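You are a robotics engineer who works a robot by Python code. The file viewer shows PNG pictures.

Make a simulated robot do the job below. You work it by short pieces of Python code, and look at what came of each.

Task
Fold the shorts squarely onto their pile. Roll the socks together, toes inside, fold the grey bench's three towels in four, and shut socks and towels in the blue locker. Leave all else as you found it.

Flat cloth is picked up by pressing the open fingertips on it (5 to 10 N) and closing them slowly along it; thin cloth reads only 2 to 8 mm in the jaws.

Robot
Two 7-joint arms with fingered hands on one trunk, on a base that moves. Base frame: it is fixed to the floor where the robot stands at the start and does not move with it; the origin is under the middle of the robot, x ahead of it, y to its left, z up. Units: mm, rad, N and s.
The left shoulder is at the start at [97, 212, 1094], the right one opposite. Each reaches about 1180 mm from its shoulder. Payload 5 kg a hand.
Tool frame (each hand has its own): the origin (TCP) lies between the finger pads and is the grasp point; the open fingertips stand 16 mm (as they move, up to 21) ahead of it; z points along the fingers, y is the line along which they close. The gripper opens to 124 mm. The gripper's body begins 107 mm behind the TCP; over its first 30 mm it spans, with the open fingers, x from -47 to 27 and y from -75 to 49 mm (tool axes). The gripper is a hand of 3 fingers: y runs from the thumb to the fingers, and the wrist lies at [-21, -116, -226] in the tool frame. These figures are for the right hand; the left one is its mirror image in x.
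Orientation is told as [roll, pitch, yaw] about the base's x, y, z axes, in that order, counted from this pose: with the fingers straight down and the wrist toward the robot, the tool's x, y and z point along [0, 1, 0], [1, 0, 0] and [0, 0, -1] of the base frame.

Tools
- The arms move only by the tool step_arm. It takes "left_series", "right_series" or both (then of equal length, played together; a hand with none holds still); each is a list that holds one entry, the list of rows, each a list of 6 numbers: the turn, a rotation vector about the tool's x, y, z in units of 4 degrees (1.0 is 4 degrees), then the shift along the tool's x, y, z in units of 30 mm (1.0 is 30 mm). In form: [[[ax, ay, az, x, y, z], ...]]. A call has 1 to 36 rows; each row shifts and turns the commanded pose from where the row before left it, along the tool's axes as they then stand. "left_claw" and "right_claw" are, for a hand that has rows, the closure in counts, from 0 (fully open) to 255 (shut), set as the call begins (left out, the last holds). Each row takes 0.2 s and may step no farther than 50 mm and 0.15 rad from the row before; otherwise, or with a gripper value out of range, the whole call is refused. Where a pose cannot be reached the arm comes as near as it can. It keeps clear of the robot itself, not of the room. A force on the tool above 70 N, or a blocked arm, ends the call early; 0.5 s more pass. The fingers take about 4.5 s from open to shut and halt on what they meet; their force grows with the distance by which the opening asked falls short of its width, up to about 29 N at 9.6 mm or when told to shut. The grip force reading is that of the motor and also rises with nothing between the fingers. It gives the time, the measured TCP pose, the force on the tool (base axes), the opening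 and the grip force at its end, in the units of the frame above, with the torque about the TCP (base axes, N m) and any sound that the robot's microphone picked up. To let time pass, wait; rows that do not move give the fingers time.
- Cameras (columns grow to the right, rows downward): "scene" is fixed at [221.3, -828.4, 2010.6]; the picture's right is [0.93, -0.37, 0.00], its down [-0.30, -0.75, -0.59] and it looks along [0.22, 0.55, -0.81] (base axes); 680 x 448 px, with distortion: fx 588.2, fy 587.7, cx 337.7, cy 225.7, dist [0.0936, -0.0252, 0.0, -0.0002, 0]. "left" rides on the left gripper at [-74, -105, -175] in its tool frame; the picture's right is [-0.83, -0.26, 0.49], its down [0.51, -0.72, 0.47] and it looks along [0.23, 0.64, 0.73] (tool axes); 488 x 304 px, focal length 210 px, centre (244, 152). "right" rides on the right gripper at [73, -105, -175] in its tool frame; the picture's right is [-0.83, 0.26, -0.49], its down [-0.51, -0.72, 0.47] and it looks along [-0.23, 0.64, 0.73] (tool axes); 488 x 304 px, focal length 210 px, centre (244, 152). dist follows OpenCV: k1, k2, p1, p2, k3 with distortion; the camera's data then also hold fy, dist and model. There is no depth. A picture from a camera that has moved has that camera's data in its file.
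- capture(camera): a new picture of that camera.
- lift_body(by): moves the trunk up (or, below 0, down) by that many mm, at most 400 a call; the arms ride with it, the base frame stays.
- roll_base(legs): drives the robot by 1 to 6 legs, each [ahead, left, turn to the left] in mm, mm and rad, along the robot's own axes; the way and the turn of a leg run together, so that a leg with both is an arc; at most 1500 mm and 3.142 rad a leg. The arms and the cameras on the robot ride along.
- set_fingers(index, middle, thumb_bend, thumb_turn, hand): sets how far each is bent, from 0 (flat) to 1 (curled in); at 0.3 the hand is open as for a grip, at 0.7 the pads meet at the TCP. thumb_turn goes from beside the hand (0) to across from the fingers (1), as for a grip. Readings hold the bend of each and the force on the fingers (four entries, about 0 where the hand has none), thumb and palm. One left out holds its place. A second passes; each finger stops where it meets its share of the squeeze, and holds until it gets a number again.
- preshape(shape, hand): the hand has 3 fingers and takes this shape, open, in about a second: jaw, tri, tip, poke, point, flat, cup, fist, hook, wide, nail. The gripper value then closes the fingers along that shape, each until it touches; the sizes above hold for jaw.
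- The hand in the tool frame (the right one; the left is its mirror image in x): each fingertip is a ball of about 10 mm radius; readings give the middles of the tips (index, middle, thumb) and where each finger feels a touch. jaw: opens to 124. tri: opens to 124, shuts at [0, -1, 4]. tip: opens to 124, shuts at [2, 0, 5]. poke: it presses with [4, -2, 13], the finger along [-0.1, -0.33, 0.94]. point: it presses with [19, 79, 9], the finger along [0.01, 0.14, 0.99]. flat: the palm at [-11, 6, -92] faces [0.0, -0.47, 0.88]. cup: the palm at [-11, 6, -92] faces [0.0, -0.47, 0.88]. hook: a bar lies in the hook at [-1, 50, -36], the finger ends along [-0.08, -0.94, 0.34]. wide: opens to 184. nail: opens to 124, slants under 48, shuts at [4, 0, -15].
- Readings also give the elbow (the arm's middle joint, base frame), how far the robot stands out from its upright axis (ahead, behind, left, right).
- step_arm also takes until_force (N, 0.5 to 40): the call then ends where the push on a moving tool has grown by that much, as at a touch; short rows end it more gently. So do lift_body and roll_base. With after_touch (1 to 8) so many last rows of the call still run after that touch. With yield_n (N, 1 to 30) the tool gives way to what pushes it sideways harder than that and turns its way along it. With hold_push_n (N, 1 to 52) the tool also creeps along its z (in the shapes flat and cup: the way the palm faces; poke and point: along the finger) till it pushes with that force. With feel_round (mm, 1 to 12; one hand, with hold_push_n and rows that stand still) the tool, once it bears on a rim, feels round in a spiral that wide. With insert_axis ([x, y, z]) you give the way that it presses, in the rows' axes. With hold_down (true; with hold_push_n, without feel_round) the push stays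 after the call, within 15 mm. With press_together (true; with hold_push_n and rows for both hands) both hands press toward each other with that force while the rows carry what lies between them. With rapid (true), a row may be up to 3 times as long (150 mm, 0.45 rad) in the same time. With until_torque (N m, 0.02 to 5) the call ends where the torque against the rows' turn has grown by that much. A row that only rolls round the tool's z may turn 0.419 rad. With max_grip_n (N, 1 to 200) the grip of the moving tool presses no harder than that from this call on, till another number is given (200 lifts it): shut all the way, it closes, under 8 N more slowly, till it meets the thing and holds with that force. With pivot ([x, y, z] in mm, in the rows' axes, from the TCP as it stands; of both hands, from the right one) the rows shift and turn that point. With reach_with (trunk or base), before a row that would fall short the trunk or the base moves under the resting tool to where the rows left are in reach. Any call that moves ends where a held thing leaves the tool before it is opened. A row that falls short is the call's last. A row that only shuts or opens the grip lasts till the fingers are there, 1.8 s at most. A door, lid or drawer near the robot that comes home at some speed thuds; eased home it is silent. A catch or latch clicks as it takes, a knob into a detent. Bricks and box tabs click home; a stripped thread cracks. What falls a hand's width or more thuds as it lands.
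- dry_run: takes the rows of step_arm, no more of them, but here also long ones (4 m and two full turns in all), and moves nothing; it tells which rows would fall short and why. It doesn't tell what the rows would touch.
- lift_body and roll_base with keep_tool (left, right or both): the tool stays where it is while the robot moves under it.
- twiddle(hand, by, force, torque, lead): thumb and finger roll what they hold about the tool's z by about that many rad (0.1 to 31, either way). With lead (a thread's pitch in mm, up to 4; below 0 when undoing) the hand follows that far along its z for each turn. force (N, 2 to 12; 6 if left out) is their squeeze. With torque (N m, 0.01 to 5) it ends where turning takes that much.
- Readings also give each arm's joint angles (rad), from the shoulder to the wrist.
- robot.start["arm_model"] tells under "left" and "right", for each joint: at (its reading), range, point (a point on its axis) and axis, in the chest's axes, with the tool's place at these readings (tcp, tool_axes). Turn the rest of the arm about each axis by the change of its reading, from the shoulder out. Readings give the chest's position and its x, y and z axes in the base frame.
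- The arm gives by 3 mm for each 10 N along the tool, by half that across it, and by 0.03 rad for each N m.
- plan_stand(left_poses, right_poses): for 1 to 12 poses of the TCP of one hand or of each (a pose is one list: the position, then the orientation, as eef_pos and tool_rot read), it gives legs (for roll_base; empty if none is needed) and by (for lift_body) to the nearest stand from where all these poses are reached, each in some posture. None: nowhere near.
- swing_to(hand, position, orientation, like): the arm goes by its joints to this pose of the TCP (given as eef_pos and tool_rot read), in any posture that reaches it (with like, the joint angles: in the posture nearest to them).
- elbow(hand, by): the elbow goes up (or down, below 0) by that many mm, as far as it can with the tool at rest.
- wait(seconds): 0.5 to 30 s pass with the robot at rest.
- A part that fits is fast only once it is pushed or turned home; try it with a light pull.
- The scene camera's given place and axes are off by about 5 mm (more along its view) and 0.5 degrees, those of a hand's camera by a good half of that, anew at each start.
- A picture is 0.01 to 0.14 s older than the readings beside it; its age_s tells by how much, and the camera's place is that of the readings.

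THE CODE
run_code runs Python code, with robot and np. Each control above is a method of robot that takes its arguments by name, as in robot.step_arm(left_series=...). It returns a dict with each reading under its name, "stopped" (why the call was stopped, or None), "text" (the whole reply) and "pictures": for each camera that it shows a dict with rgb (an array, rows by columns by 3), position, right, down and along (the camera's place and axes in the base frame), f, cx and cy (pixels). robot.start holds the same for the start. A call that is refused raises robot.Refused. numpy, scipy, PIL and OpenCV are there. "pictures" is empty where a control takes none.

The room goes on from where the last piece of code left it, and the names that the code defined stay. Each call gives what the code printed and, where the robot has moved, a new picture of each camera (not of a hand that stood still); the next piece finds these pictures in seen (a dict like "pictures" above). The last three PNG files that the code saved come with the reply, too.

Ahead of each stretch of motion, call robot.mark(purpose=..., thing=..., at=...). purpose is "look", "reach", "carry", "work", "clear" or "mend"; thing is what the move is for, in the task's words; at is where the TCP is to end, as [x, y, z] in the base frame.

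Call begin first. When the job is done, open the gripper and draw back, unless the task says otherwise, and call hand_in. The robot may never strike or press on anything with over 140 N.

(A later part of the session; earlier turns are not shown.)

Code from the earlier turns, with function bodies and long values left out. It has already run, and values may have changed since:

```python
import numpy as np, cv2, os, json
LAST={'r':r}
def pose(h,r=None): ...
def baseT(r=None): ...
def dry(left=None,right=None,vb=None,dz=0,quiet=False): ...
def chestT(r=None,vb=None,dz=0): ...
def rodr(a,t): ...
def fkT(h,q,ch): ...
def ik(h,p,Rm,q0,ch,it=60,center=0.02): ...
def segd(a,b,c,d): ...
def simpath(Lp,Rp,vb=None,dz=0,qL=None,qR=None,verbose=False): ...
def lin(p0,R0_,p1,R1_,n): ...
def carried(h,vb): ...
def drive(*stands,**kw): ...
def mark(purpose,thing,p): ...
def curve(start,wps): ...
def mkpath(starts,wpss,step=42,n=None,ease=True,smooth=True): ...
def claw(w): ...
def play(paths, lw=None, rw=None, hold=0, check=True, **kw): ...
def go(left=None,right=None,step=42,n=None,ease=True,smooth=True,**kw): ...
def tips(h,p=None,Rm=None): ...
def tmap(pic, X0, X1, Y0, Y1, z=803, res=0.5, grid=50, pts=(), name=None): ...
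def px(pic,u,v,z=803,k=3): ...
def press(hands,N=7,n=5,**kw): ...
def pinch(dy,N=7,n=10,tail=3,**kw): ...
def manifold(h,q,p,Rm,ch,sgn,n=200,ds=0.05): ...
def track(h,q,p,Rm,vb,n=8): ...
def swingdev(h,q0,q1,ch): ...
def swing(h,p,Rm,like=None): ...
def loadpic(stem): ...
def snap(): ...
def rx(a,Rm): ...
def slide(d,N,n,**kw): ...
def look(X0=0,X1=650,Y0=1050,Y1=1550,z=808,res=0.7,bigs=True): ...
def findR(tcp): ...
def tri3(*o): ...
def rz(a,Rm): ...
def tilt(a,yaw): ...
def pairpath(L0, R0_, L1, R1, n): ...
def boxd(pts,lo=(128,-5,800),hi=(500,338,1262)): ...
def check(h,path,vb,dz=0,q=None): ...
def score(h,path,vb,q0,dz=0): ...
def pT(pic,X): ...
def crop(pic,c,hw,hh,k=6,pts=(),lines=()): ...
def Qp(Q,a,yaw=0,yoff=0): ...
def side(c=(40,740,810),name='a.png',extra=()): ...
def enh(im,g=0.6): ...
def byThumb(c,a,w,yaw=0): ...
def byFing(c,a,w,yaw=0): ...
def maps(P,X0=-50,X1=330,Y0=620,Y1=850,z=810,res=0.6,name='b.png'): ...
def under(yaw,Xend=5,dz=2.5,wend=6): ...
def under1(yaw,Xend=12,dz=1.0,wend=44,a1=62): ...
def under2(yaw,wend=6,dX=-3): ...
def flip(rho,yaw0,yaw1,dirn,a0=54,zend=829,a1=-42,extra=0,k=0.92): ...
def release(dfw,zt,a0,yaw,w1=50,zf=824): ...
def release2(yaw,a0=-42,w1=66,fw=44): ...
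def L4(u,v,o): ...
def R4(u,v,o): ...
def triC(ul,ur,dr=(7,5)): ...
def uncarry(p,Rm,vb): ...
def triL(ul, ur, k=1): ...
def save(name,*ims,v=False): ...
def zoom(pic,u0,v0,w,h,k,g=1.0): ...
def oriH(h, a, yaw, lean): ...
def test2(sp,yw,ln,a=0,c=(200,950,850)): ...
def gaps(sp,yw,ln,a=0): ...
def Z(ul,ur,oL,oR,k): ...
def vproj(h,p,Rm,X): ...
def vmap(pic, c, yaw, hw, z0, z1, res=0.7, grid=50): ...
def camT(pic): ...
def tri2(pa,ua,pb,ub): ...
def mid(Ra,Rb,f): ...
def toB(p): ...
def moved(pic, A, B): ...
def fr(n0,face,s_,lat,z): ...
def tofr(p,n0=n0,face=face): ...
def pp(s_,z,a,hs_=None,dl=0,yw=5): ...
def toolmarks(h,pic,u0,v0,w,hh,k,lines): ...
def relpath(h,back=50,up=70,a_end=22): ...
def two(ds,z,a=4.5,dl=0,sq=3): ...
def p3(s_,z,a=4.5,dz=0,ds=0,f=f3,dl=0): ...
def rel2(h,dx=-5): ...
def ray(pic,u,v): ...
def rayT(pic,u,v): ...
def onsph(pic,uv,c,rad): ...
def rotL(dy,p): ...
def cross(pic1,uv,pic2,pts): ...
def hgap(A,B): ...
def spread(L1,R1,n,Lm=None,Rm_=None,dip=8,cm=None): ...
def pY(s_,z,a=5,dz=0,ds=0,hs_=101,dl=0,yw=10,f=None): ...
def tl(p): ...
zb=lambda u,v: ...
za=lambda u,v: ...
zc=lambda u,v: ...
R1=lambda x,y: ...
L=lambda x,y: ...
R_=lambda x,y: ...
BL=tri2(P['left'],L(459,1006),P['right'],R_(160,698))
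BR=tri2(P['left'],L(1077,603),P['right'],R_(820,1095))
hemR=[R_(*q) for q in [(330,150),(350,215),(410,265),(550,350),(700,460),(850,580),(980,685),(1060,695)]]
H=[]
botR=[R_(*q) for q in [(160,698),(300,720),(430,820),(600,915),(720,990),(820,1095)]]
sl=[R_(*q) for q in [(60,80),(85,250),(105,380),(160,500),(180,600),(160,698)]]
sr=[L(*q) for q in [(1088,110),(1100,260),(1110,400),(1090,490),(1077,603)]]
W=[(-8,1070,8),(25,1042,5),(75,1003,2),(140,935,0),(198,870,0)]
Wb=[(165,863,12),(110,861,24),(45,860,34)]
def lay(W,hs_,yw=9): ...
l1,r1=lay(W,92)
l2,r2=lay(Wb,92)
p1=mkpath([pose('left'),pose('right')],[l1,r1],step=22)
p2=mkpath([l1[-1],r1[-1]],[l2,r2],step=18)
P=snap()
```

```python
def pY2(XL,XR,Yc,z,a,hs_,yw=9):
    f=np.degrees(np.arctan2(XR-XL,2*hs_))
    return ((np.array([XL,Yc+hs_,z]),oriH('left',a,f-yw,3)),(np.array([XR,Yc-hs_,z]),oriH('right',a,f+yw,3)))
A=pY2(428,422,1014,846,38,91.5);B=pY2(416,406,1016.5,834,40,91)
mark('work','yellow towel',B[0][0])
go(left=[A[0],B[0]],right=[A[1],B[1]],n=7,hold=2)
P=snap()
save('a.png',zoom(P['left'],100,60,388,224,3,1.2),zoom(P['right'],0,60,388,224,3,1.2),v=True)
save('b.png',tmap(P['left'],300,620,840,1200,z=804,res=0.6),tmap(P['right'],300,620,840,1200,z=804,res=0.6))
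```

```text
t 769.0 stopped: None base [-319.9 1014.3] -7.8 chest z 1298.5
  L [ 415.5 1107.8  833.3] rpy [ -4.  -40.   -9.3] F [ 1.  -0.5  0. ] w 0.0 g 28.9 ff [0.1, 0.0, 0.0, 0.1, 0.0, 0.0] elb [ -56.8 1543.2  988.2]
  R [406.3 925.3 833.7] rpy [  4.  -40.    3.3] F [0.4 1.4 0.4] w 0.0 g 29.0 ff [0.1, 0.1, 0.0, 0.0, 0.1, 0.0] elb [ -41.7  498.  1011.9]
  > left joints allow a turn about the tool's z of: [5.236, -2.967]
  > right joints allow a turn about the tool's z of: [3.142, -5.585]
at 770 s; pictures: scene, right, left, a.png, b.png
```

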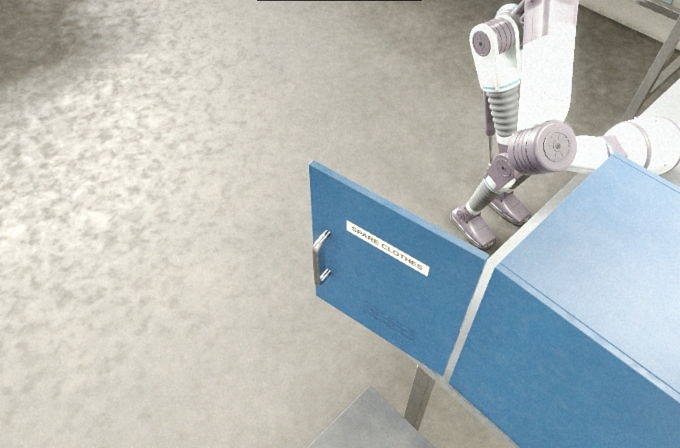

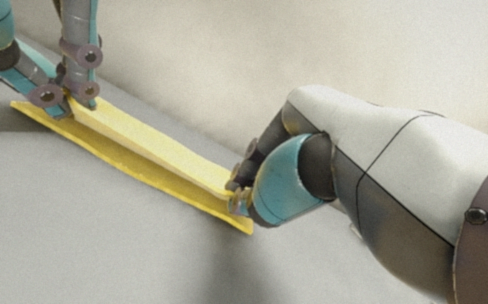

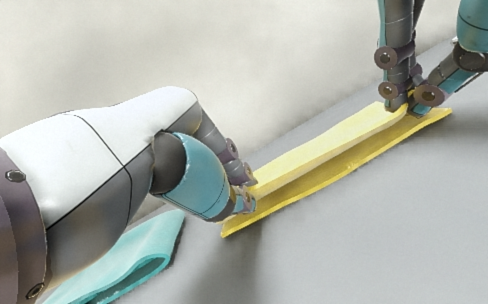

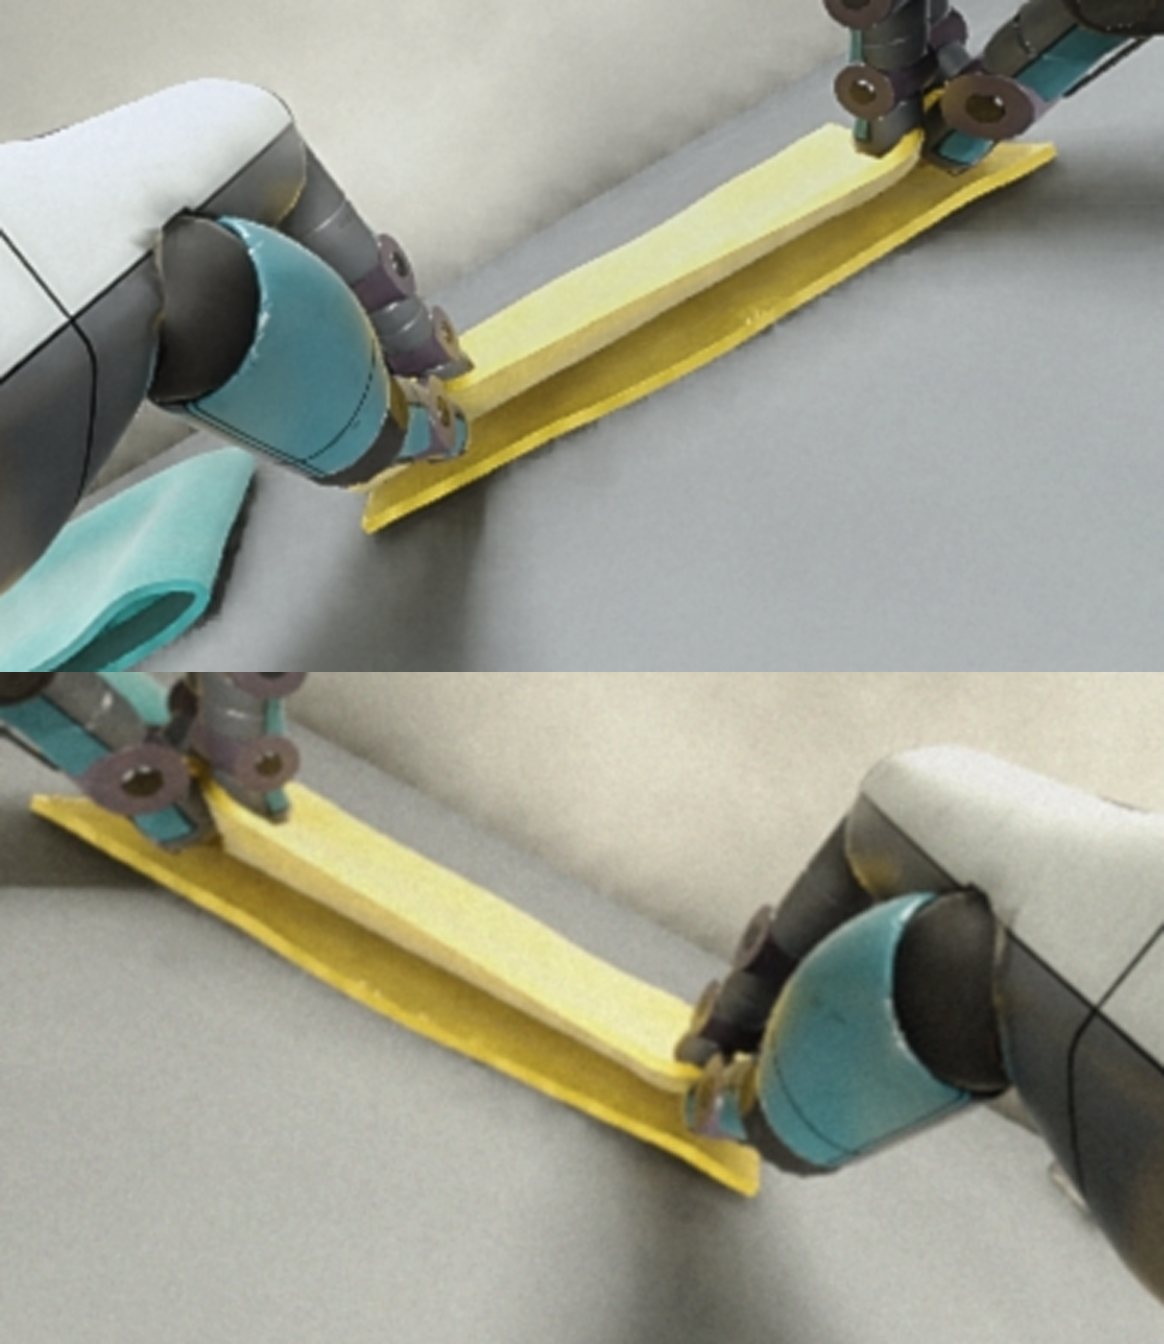

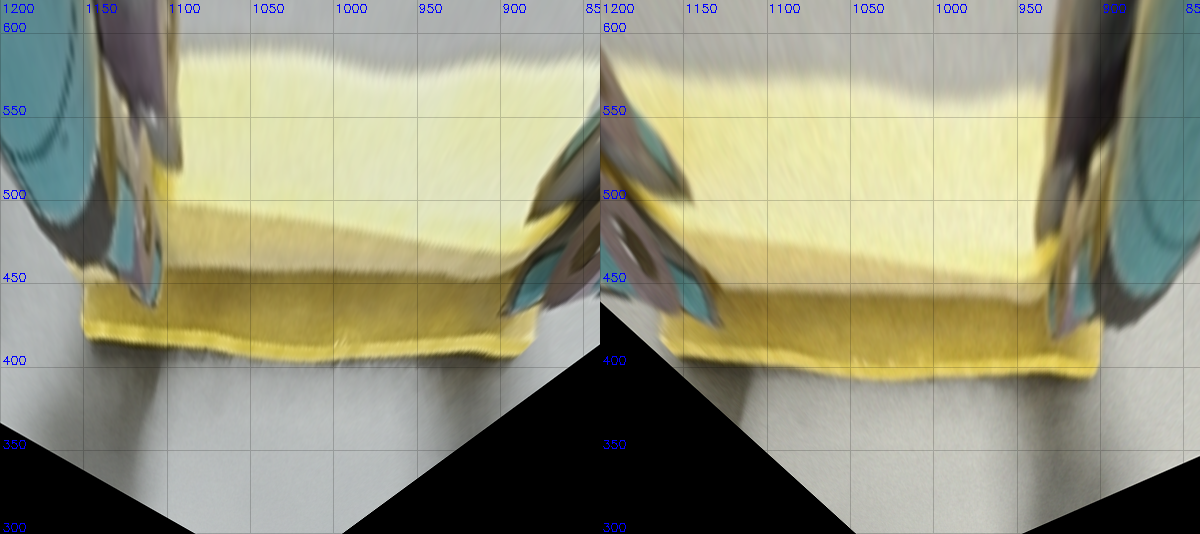

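```python
pr_,Rr=pose('right');pl_,Rl=pose('left')
go(right=[(pr_+[-6,0,-2],Rr)],left=[(pl_+[-2,0,-1],Rl)],n=2)
rl,rr=relpath('left'),relpath('right')
mark('clear','yellow towel',rl[-1][0])
play({'left':rl,'right':rr},lw=36,rw=36,hold=1)
P=snap()
save('a.png',zoom(P['left'],100,80,388,224,3,1.2),zoom(P['right'],0,80,388,224,3,1.2),v=True)
save('b.png',tmap(P['left'],300,620,840,1200,z=806,res=0.6),tmap(P['right'],300,620,840,1200,z=806,res=0.6))
```

```text
t 770.4 stopped: None base [-319.9 1014.3] -7.8 chest z 1298.5
  L [ 413.4 1107.6  832. ] rpy [ -4.  -40.   -9.3] F [ 1.1 -1.2 -0.1] w 0.0 g 29.1 ff [0.0, 0.0, 0.1, 0.1, 0.1, 0.0] elb [ -58.5 1543.9  987. ]
  R [400.6 925.2 832. ] rpy [  4.  -40.1   3.3] F [0.1 2.  0.2] w 0.0 g 28.8 ff [0.0, 0.1, 0.1, 0.0, 0.0, 0.0] elb [ -45.2  497.2 1010. ]
  > left joints allow a turn about the tool's z of: [5.236, -2.967]
  > right joints allow a turn about the tool's z of: [3.142, -5.585]
t 774.6 stopped: None base [-320.  1014.4] -7.8 chest z 1298.8
  L [ 372.9 1119.2  942.1] rpy [ -0.2 -22.  -15.5] F [0.6 0.4 0.1] w 34.8 g 0.0 ff [0.0, 0.0, 0.1, 0.1, 0.1, 0.0] elb [  -6.4 1586.3 1087.1]
  R [358.6 918.9 942.4] rpy [ -0.4 -21.9   9.6] F [-0.2  0.3 -0.1] w 35.4 g 0.1 ff [0.1, 0.1, 0.0, 0.1, 0.0, 0.1] elb [  -1.8  460.8 1109.9]
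  > left joints allow a turn about the tool's z of: [4.538, -1.222]
  > right joints allow a turn about the tool's z of: [1.047, -1.047]
at 775 s; pictures: scene, right, left, a.png, b.png
```

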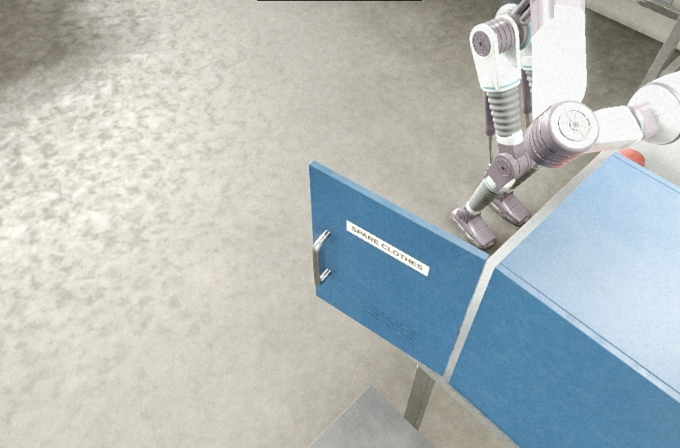

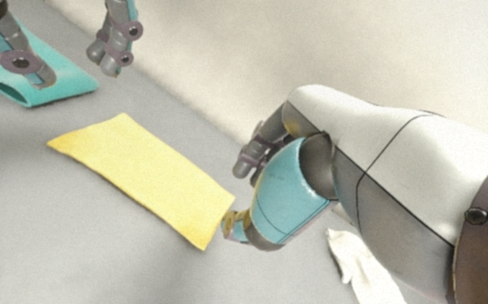

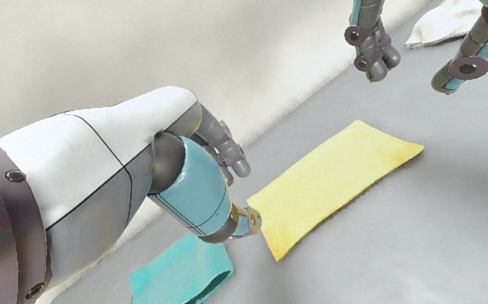

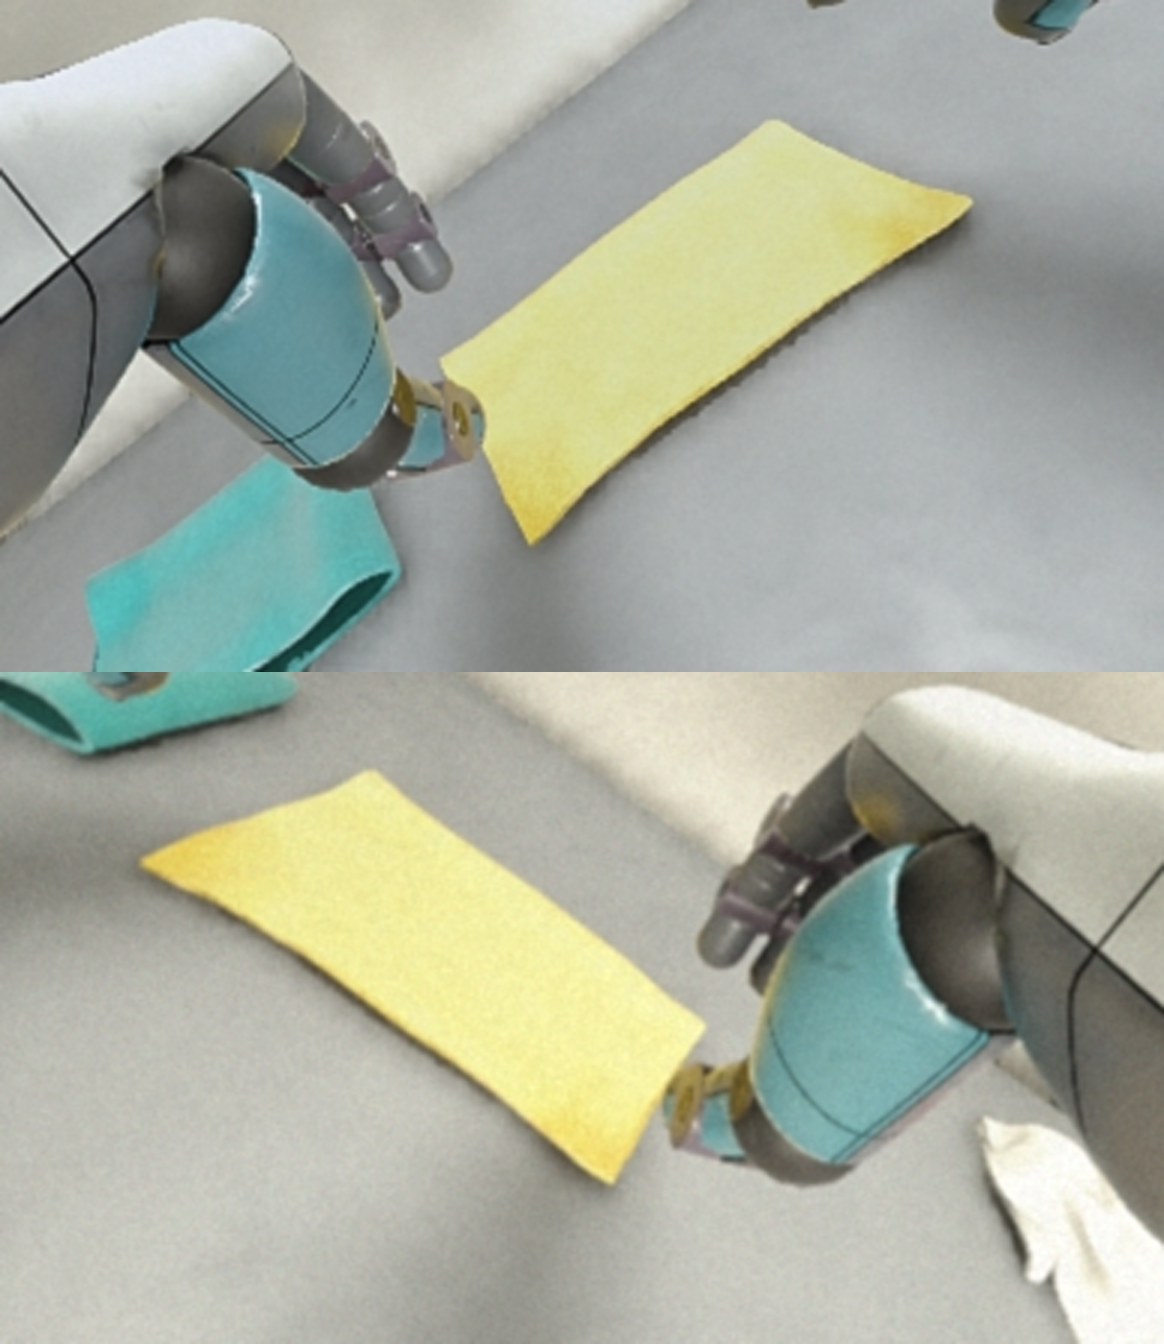

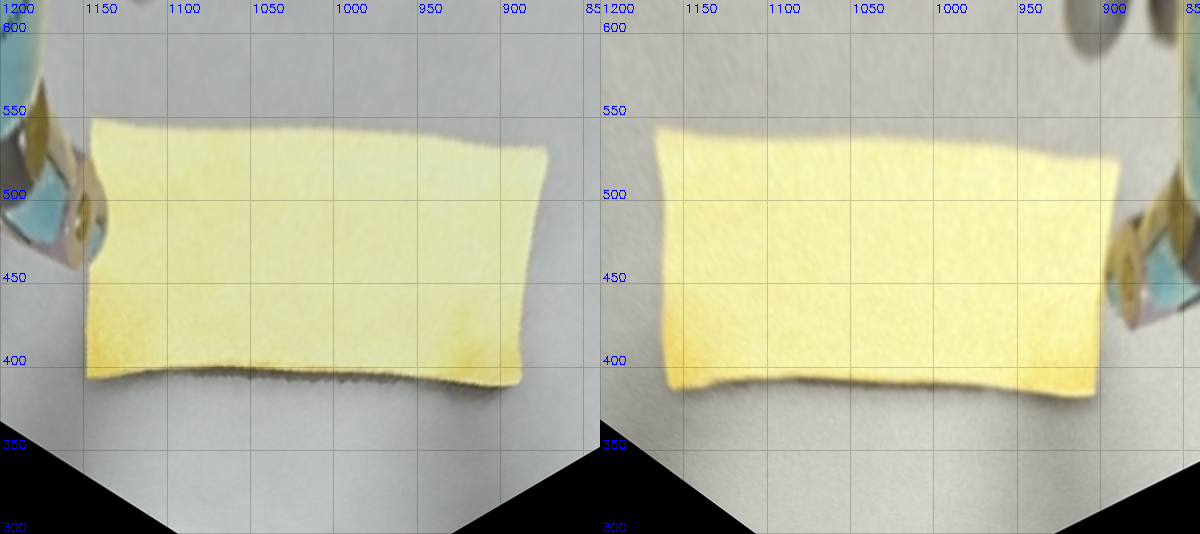

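```python
Lg=(np.array([458,922,820.]),tilt(0,-92))
Lw=[((410,1040,935),tilt(10,-55)),((456,930,880),tilt(0,-90)),(Lg[0]+[0,0,14],Lg[1])]
Rw=[((335,830,975),oriH('right',24,18,6)),((315,750,1000),oriH('right',26,28,10)),((310,730,1005),oriH('right',26,30,10))]
pp=mkpath([pose('left'),pose('right')],[Lw,Rw],step=30)
print(len(pp[0]),[hgap(a,b)[0] for a,b in zip(*pp)])
arc=[((458,945,850),tilt(4,-92)),((459,990,884),tilt(14,-92)),((461,1050,884),tilt(28,-92)),((463,1105,842),tilt(42,-92))]
print(dry(left=Lw+arc))
check('left',Lw+arc,baseT(),q=LAST['r']['left_joint angles']);check('right',Rw,baseT(),q=LAST['r']['right_joint angles'])
```

```text
14 [95, 120, 135, 136, 137, 137, 137, 135, 131, 129, 132, 142, 162, 173]
every row is in reach
every row is in reach
   l [ 410 1040  935] [1.41, 0.94, -1.2, 1.9, 1.16, -0.77, 0.11] err 0 0.0 elb [  85.6 1540.8 1140.3] locker 840
   l [456 930 880] [1.51, 0.54, -1.25, 1.38, 1.61, -1.08, -0.76] err 0 0.0 elb [ 183.2 1377.1 1117. ] locker 708
   l [458. 922. 834.] [1.44, 0.49, -1.21, 1.31, 1.58, -1.08, -0.85] err 0 0.0 elb [ 176.7 1355.8 1085.8] locker 699
   l [458 945 850] [1.39, 0.54, -1.11, 1.34, 1.61, -1.1, -0.9] err 0 0.0 elb [ 162.  1379.9 1075.1] locker 737
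   l [459 990 884] [1.29, 0.62, -0.94, 1.39, 1.75, -1.12, -1.04] err 0 0.0 elb [ 131.3 1420.9 1056.8] locker 818
   l [ 461 1050  884] [1.11, 0.63, -0.66, 1.32, 1.92, -1.21, -1.28] err 0 0.0 elb [  85.6 1438.6 1010.8] locker 919
   l [ 463 1105  842] [0.98, 0.53, -0.39, 1.11, 2.02, -1.41, -1.54] err 0 0.0 elb [  55.6 1409.1  960.8] locker 950
   r [335 830 975] [1.41, 1.02, -1.33, 2.2, 0.37, -0.78, 1.14] err 0 0.0 elb [-104.4  377.3 1153.5] locker 211
   r [ 315  750 1000] [1.51, 1.24, -1.4, 2.14, 0.84, -0.37, 0.73] err 0 0.0 elb [-181.1  336.2 1215.3] locker 194
   r [ 310  730 1005] [1.53, 1.28, -1.41, 2.11, 1.07, -0.33, 0.49] err 0 0.0 elb [-196.2  331.4 1224.6] locker 185
at 775 s; pictures: scene
```

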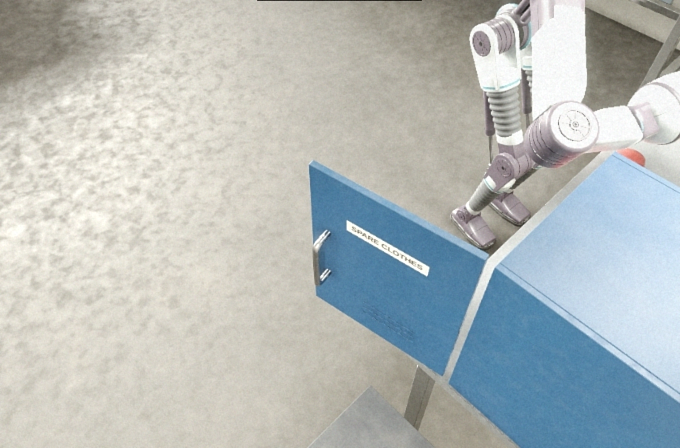

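```python
mark('reach','yellow towel',Lg[0])
play({'left':pp[0],'right':pp[1]},lw=45,hold=1)
P=snap()
save('b.png',tmap(P['left'],340,600,820,1200,z=808,res=0.6,pts=tips('left')),tmap(P['right'],340,600,820,1200,z=808,res=0.6,pts=tips('left')))
print(tips('left'))
```

```text
t 778.1 stopped: None base [-320.  1014.4] -7.8 chest z 1298.9
  L [458.  922.  833.6] rpy [  0.1   0.1 -91.9] F [0.4 0.9 0.3] w 42.2 g 0.1 ff [0.0, 0.0, 0.0, 0.0, 0.0, 0.0] elb [ 182.2 1359.7 1102. ]
  R [ 310.5  729.7 1004.1] rpy [ 11.2 -25.6  24.8] F [ 0.2 -0.2 -0.2] w 35.4 g 0.1 ff [0.1, 0.0, 0.0, 0.0, 0.1, 0.1] elb [-187.   329.8 1253.9]
  > left joints allow a turn about the tool's z of: [2.269, -3.491]
  > right joints allow a turn about the tool's z of: [2.443, 0.0]
[[448.6 890.1 828.4]
 [472.3 889.2 828.9]
 [459.1 955.3 830.1]]
at 778 s; pictures: scene, right, left, b.png
```

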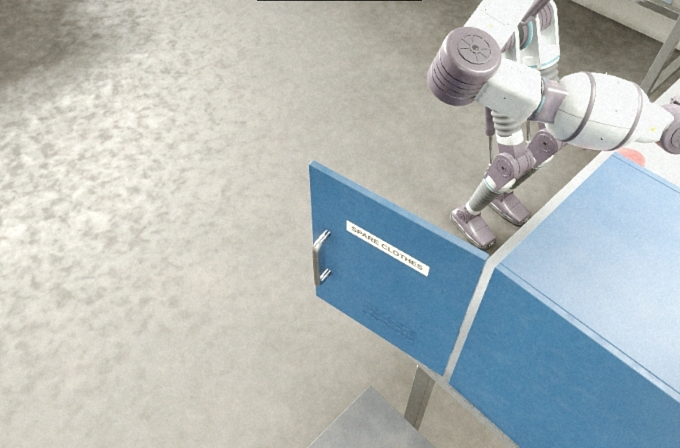

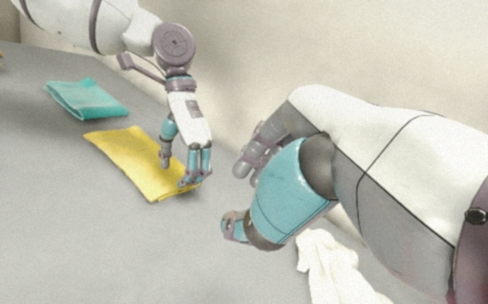

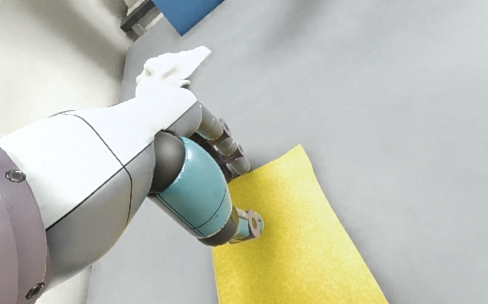

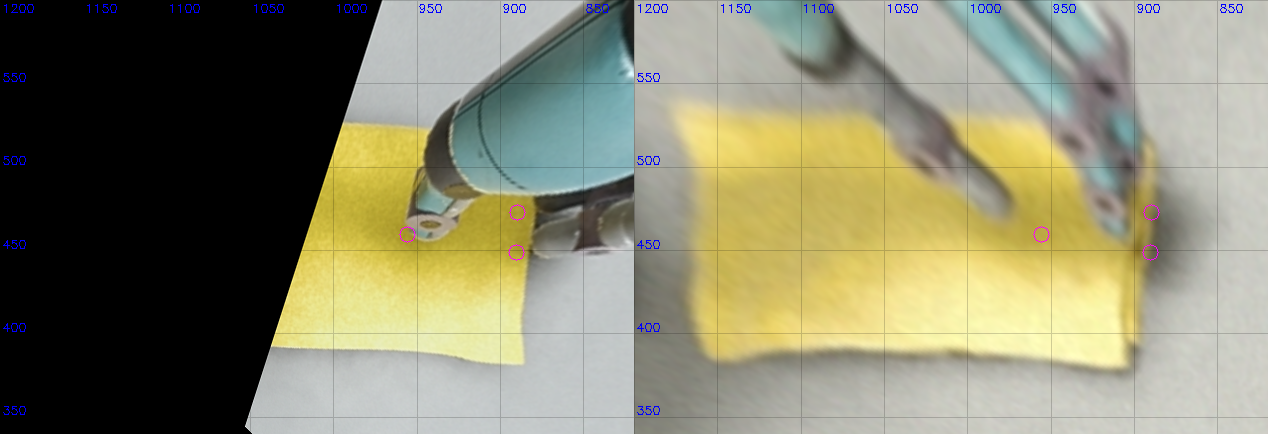

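```python
go(left=[((457,923.5,824),tilt(0,-92))],n=2)
press(['left'],N=8,n=4)
pinch({'left':-18},N=8,n=7,tail=4)
P=snap()
save('a.png',zoom(P['left'],170,110,200,170,4,1.2),zoom(P['right'],70,100,170,130,5,1.2))
```

```text
t 779.0 stopped: None base [-319.9 1014.3] -7.8 chest z 1298.9
  L [457.7 923.7 824.3] rpy [  0.1   0.1 -92.3] F [0.5 0.7 0.7] w 42.2 g 0.0 ff [0.1, 0.1, 0.1, 0.0, 0.0, 0.0] elb [ 180.9 1359.5 1097.1]
  R [ 310.4  730.  1004.4] rpy [ 11.2 -25.6  24.8] F [ 0.1 -0.3 -0.3] w 35.4 g 0.0 ff [0.1, 0.1, 0.0, 0.0, 0.0, 0.0] elb [-187.   329.8 1253.9]
  > left joints allow a turn about the tool's z of: [2.094, -3.665]
t 780.1 stopped: None base [-319.9 1014.3] -7.8 chest z 1299.0
  L [457.5 922.8 820.5] rpy [  0.2   0.  -92.3] F [0.4 0.7 5.9] w 46.4 g 0.1 ff [0.0, 0.0, 0.0, 0.0, 0.1, 0.0] elb [ 180.1 1357.4 1095. ]
  R [ 310.1  730.1 1004.2] rpy [ 11.2 -25.6  24.8] F [ 0.3 -0.1 -0.3] w 35.4 g 0.0 ff [0.0, 0.0, 0.0, 0.1, 0.1, 0.1] elb [-187.   329.8 1253.9]
  > left joints allow a turn about the tool's z of: [2.094, -3.665]
t 782.7 stopped: None base [-319.9 1014.5] -7.8 chest z 1298.9
  L [457.8 940.8 820.9] rpy [  0.2   0.  -92.3] F [0.9 0.6 7.8] w 0.0 g 29.0 ff [0.0, 0.1, 0.0, 0.1, 0.0, 0.1] elb [ 175.8 1370.  1095.2]
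  R [ 309.7  730.1 1004.5] rpy [ 11.2 -25.7  24.8] F [ 0.1 -0.3 -0.2] w 35.4 g 0.1 ff [0.0, 0.0, 0.0, 0.0, 0.0, 0.0] elb [-187.   329.8 1253.9]
  > left joints allow a turn about the tool's z of: [2.094, -3.665]
at 783 s; pictures: scene, left, a.png
```

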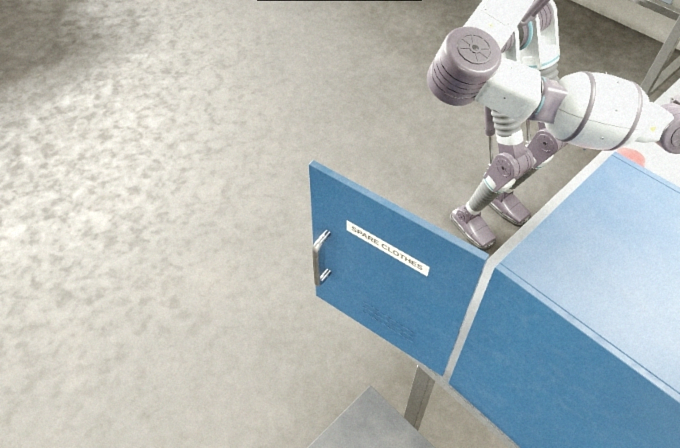

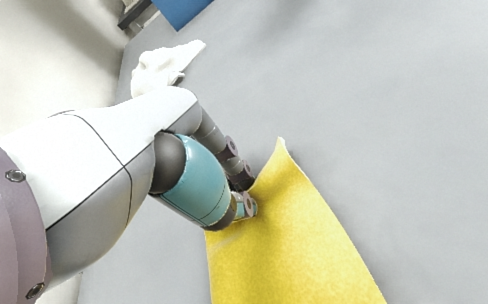

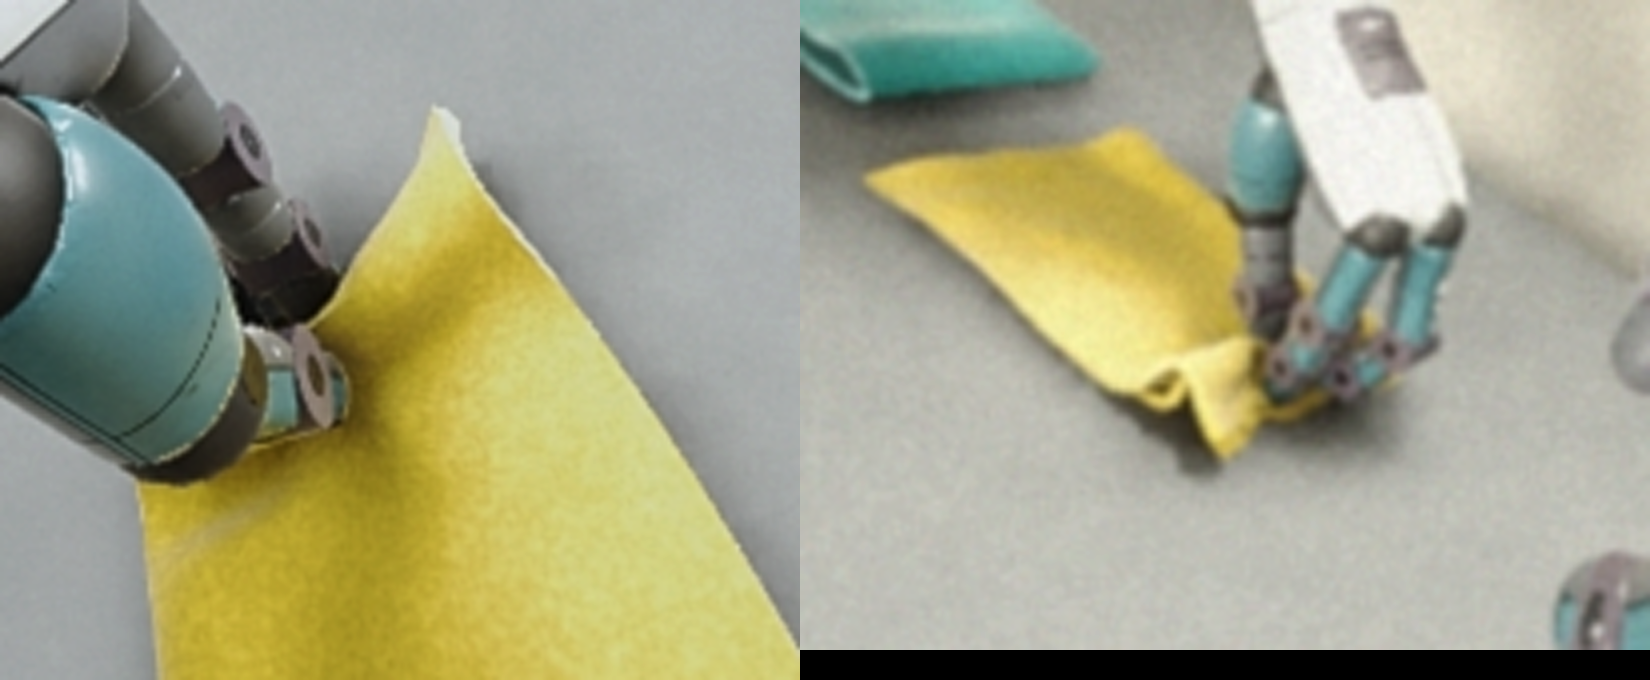

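```python
mark('work','yellow towel',(463,1105,842))
go(left=[((458,946,845),tilt(2,-92)),((458,975,876),tilt(9,-92)),((459,1015,888),tilt(19,-92))],step=16,hold=1)
P=snap()
save('a.png',zoom(P['left'],170,130,200,170,4,1.2),zoom(P['right'],50,80,170,130,5,1.2))
```

```text
t 785.7 stopped: None base [-319.9 1014.3] -7.8 chest z 1299.3
  L [ 459.8 1015.9  884.3] rpy [ -0.1 -18.9 -91.7] F [-0.3  0.7  0.4] w 0.0 g 29.5 ff [0.0, 0.0, 0.0, 0.1, 0.1, 0.1] elb [ 124.1 1451.9 1076.9]
  R [ 310.4  730.  1004.1] rpy [ 11.2 -25.6  24.8] F [-0.1  0.1 -0.2] w 35.4 g 0.1 ff [0.0, 0.0, 0.1, 0.0, 0.0, 0.0] elb [-187.2  329.7 1254.9]
  > left joints allow a turn about the tool's z of: [2.094, -3.665]
at 786 s; pictures: scene, left, a.png
```

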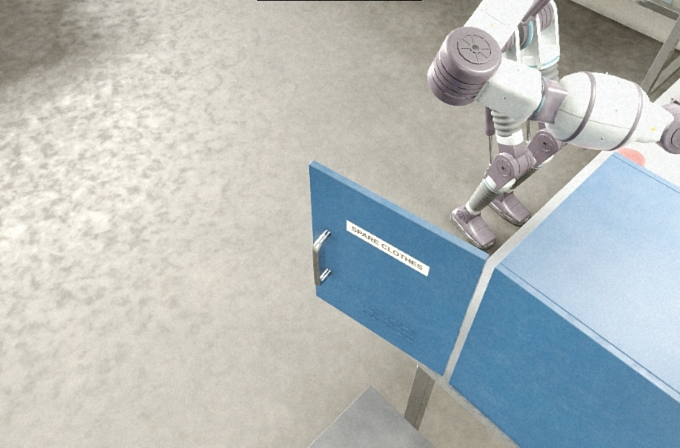

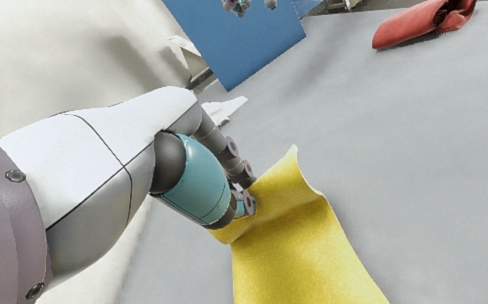

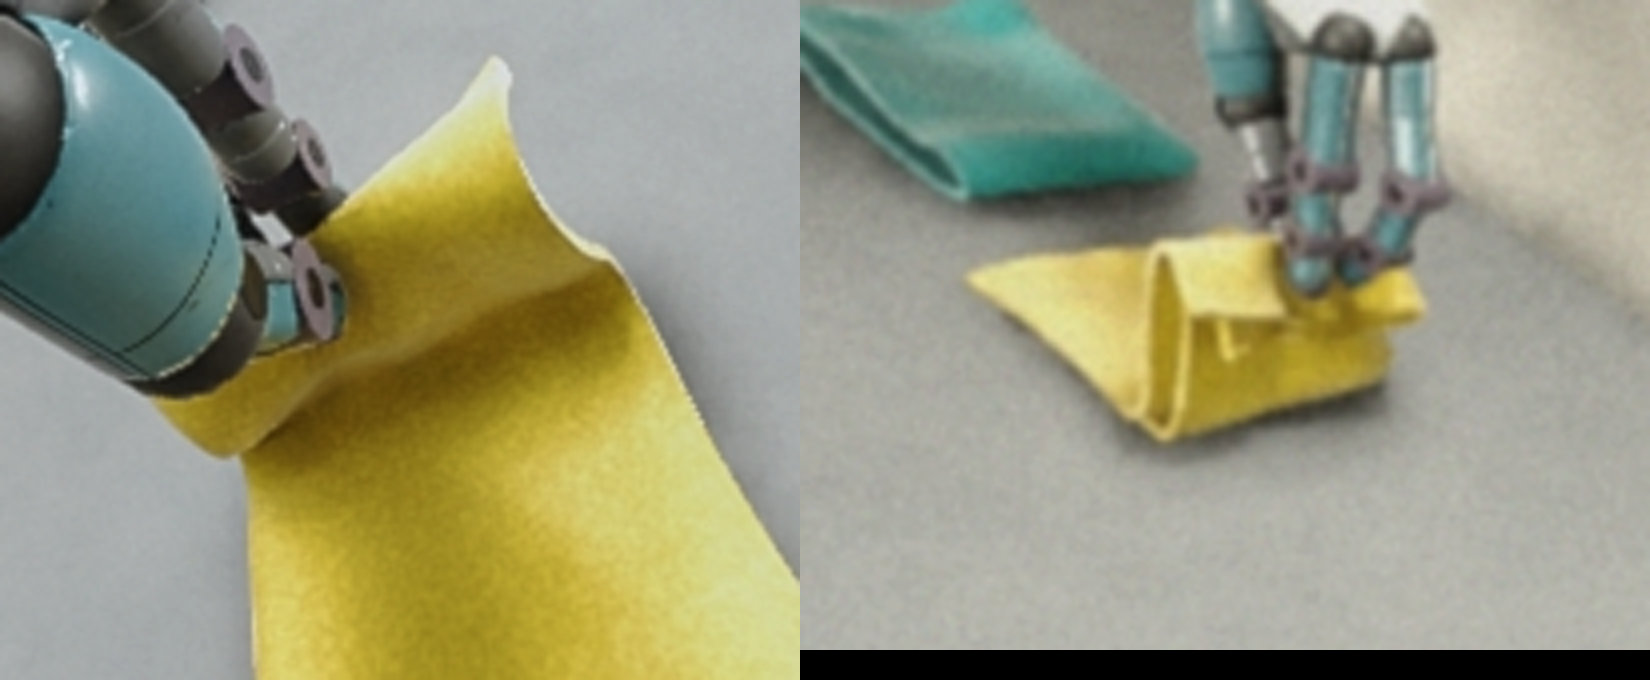

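```python
go(left=[((461,1058,880),tilt(30,-92)),((462,1092,856),tilt(39,-92))],step=16,hold=1)
P=snap()
save('a.png',zoom(P['left'],170,130,250,170,4,1.2),zoom(P['right'],50,80,120,130,5,1.2))
save('b.png',tmap(P['left'],340,600,980,1220,z=808,res=0.6,pts=tips('left')),tmap(P['right'],340,600,980,1220,z=808,res=0.6,pts=tips('left')))
```

```text
t 788.0 stopped: None base [-319.9 1014.5] -7.8 chest z 1299.9
  L [ 461.9 1092.2  856.1] rpy [ -0.5 -39.1 -91.5] F [-1.   0.8  0.5] w 0.0 g 29.4 ff [0.0, 0.0, 0.0, 0.0, 0.1, 0.0] elb [  76.6 1465.2 1025. ]
  R [ 310.5  730.2 1004.1] rpy [ 11.2 -25.6  24.8] F [ 0.3 -0.3 -0.5] w 35.4 g 0.1 ff [0.0, 0.0, 0.0, 0.0, 0.0, 0.1] elb [-187.2  329.7 1254.9]
  > left joints allow a turn about the tool's z of: [1.745, -1.047]
at 788 s; pictures: scene, left, a.png, b.png
```

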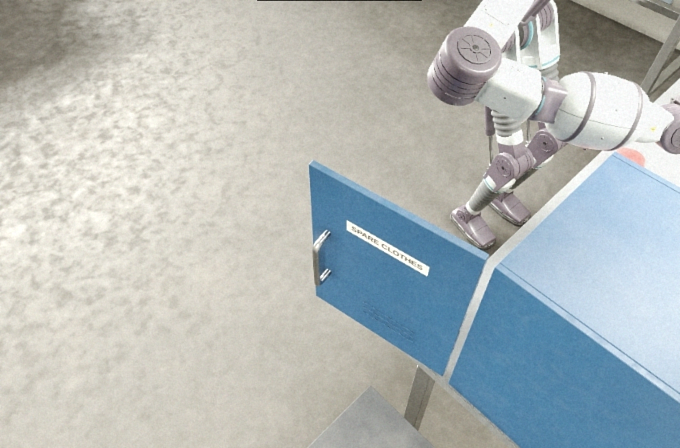

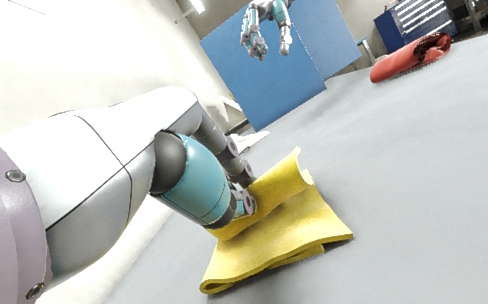

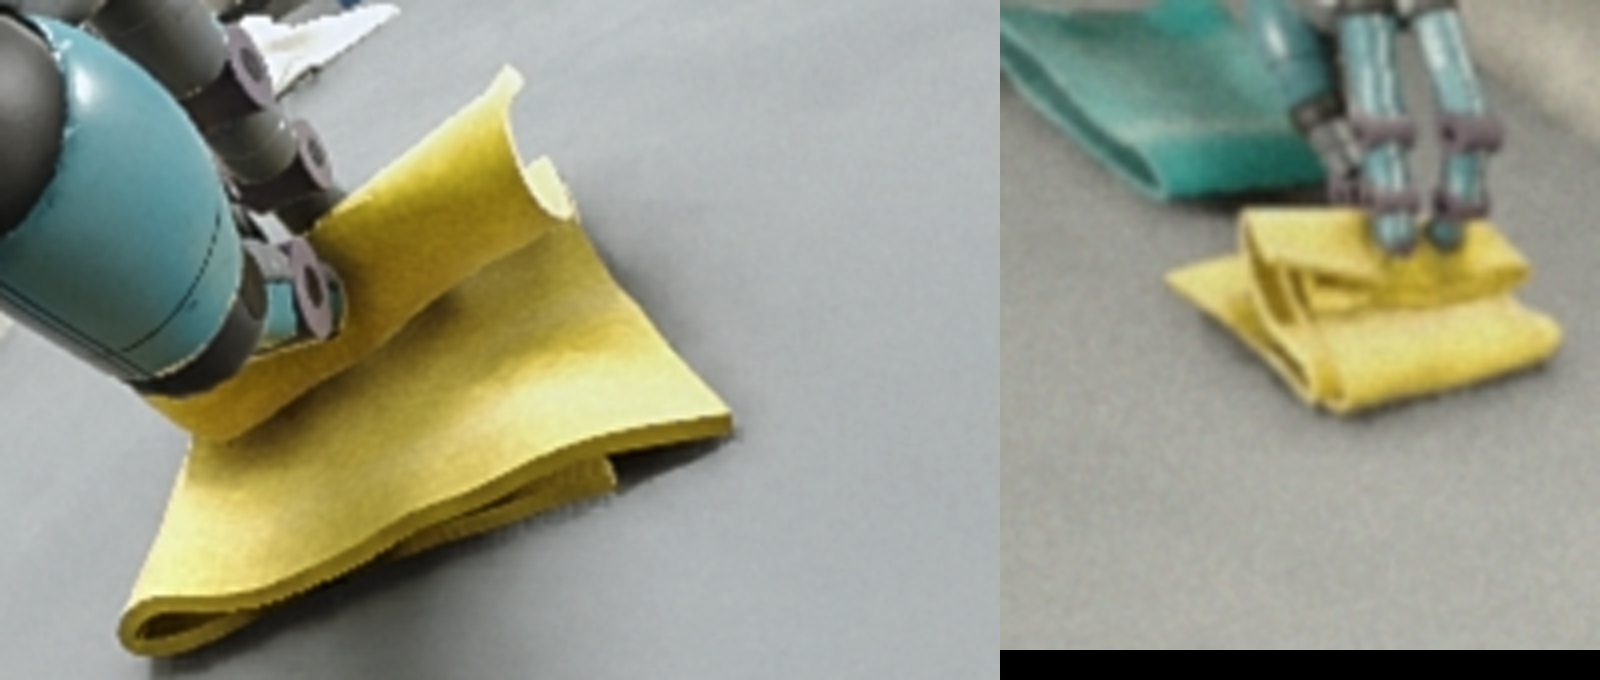

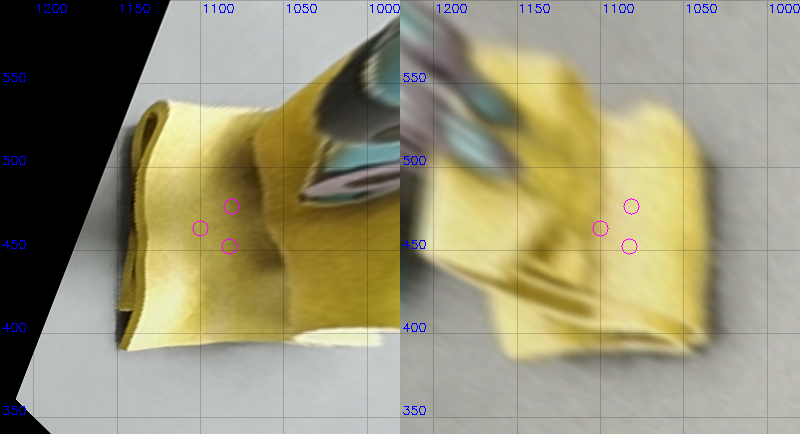

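```python
go(left=[((465,1105,842),tilt(42,-92))],n=3)
rl=relpath('left',back=55,up=75,a_end=20)
check('left',rl[5::3]+[rl[-1]],baseT(),q=LAST['r']['left_joint angles'])
mark('clear','yellow towel',rl[-1][0])
play({'left':rl},lw=40,hold=1)
P=snap()
save('a.png',zoom(P['left'],170,130,250,170,4,1.2),zoom(P['right'],50,80,120,130,5,1.2))
save('b.png',tmap(P['left'],340,600,980,1220,z=812,res=0.6),tmap(P['right'],340,600,980,1220,z=812,res=0.6))
```

```text
t 789.2 stopped: None base [-319.9 1014.3] -7.8 chest z 1299.9
  L [ 464.6 1105.   842.5] rpy [  0.1 -42.1 -92.2] F [-0.5  0.5  1.1] w 0.0 g 28.8 ff [0.0, 0.1, 0.0, 0.1, 0.1, 0.0] elb [  75.1 1456.1 1015.2]
  R [ 310.4  730.1 1004. ] rpy [ 11.2 -25.6  24.8] F [ 0.3 -0.5 -0.2] w 35.4 g 0.1 ff [0.0, 0.0, 0.0, 0.0, 0.1, 0.0] elb [-187.2  329.7 1254.9]
  > left joints allow a turn about the tool's z of: [1.571, -1.222]
   l [ 465.1 1117.1  857.9] [1.01, 0.59, -0.47, 1.12, 2.11, -1.38, -1.55] err 0 0.0 elb [  60.4 1431.9  980.8] locker 950
   l [ 466.  1141.9  885.3] [0.98, 0.58, -0.34, 1.15, 2.03, -1.46, -1.48] err 0 0.0 elb [  55.9 1429.2  974.8] locker 950
   l [ 466.2 1148.9  937.8] [1.08, 0.68, -0.46, 1.33, 1.88, -1.41, -1.25] err 0 0.0 elb [  72.1 1466.3 1020.2] locker 950
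   l [ 466.4 1151.9  960.3] [1.15, 0.73, -0.55, 1.38, 1.83, -1.41, -1.17] err 0 0.0 elb [  83.8 1480.7 1048.7] locker 950
t 793.4 stopped: None base [-320.  1014.4] -7.8 chest z 1299.0
  L [ 466.2 1151.1  959.5] rpy [  0.  -19.8 -92.1] F [0.  0.6 0.4] w 41.2 g 0.1 ff [0.0, 0.0, 0.1, 0.2, 0.0, 0.0] elb [  92.5 1521.4 1116.1]
  R [ 310.3  730.1 1003.7] rpy [ 11.2 -25.6  24.8] F [-0.3  0.1 -0.4] w 35.4 g 0.0 ff [0.1, 0.0, 0.0, 0.1, 0.1, 0.0] elb [-187.   329.8 1253.9]
  > left joints allow a turn about the tool's z of: [2.094, -3.84]
at 793 s; pictures: scene, left, a.png, b.png
```

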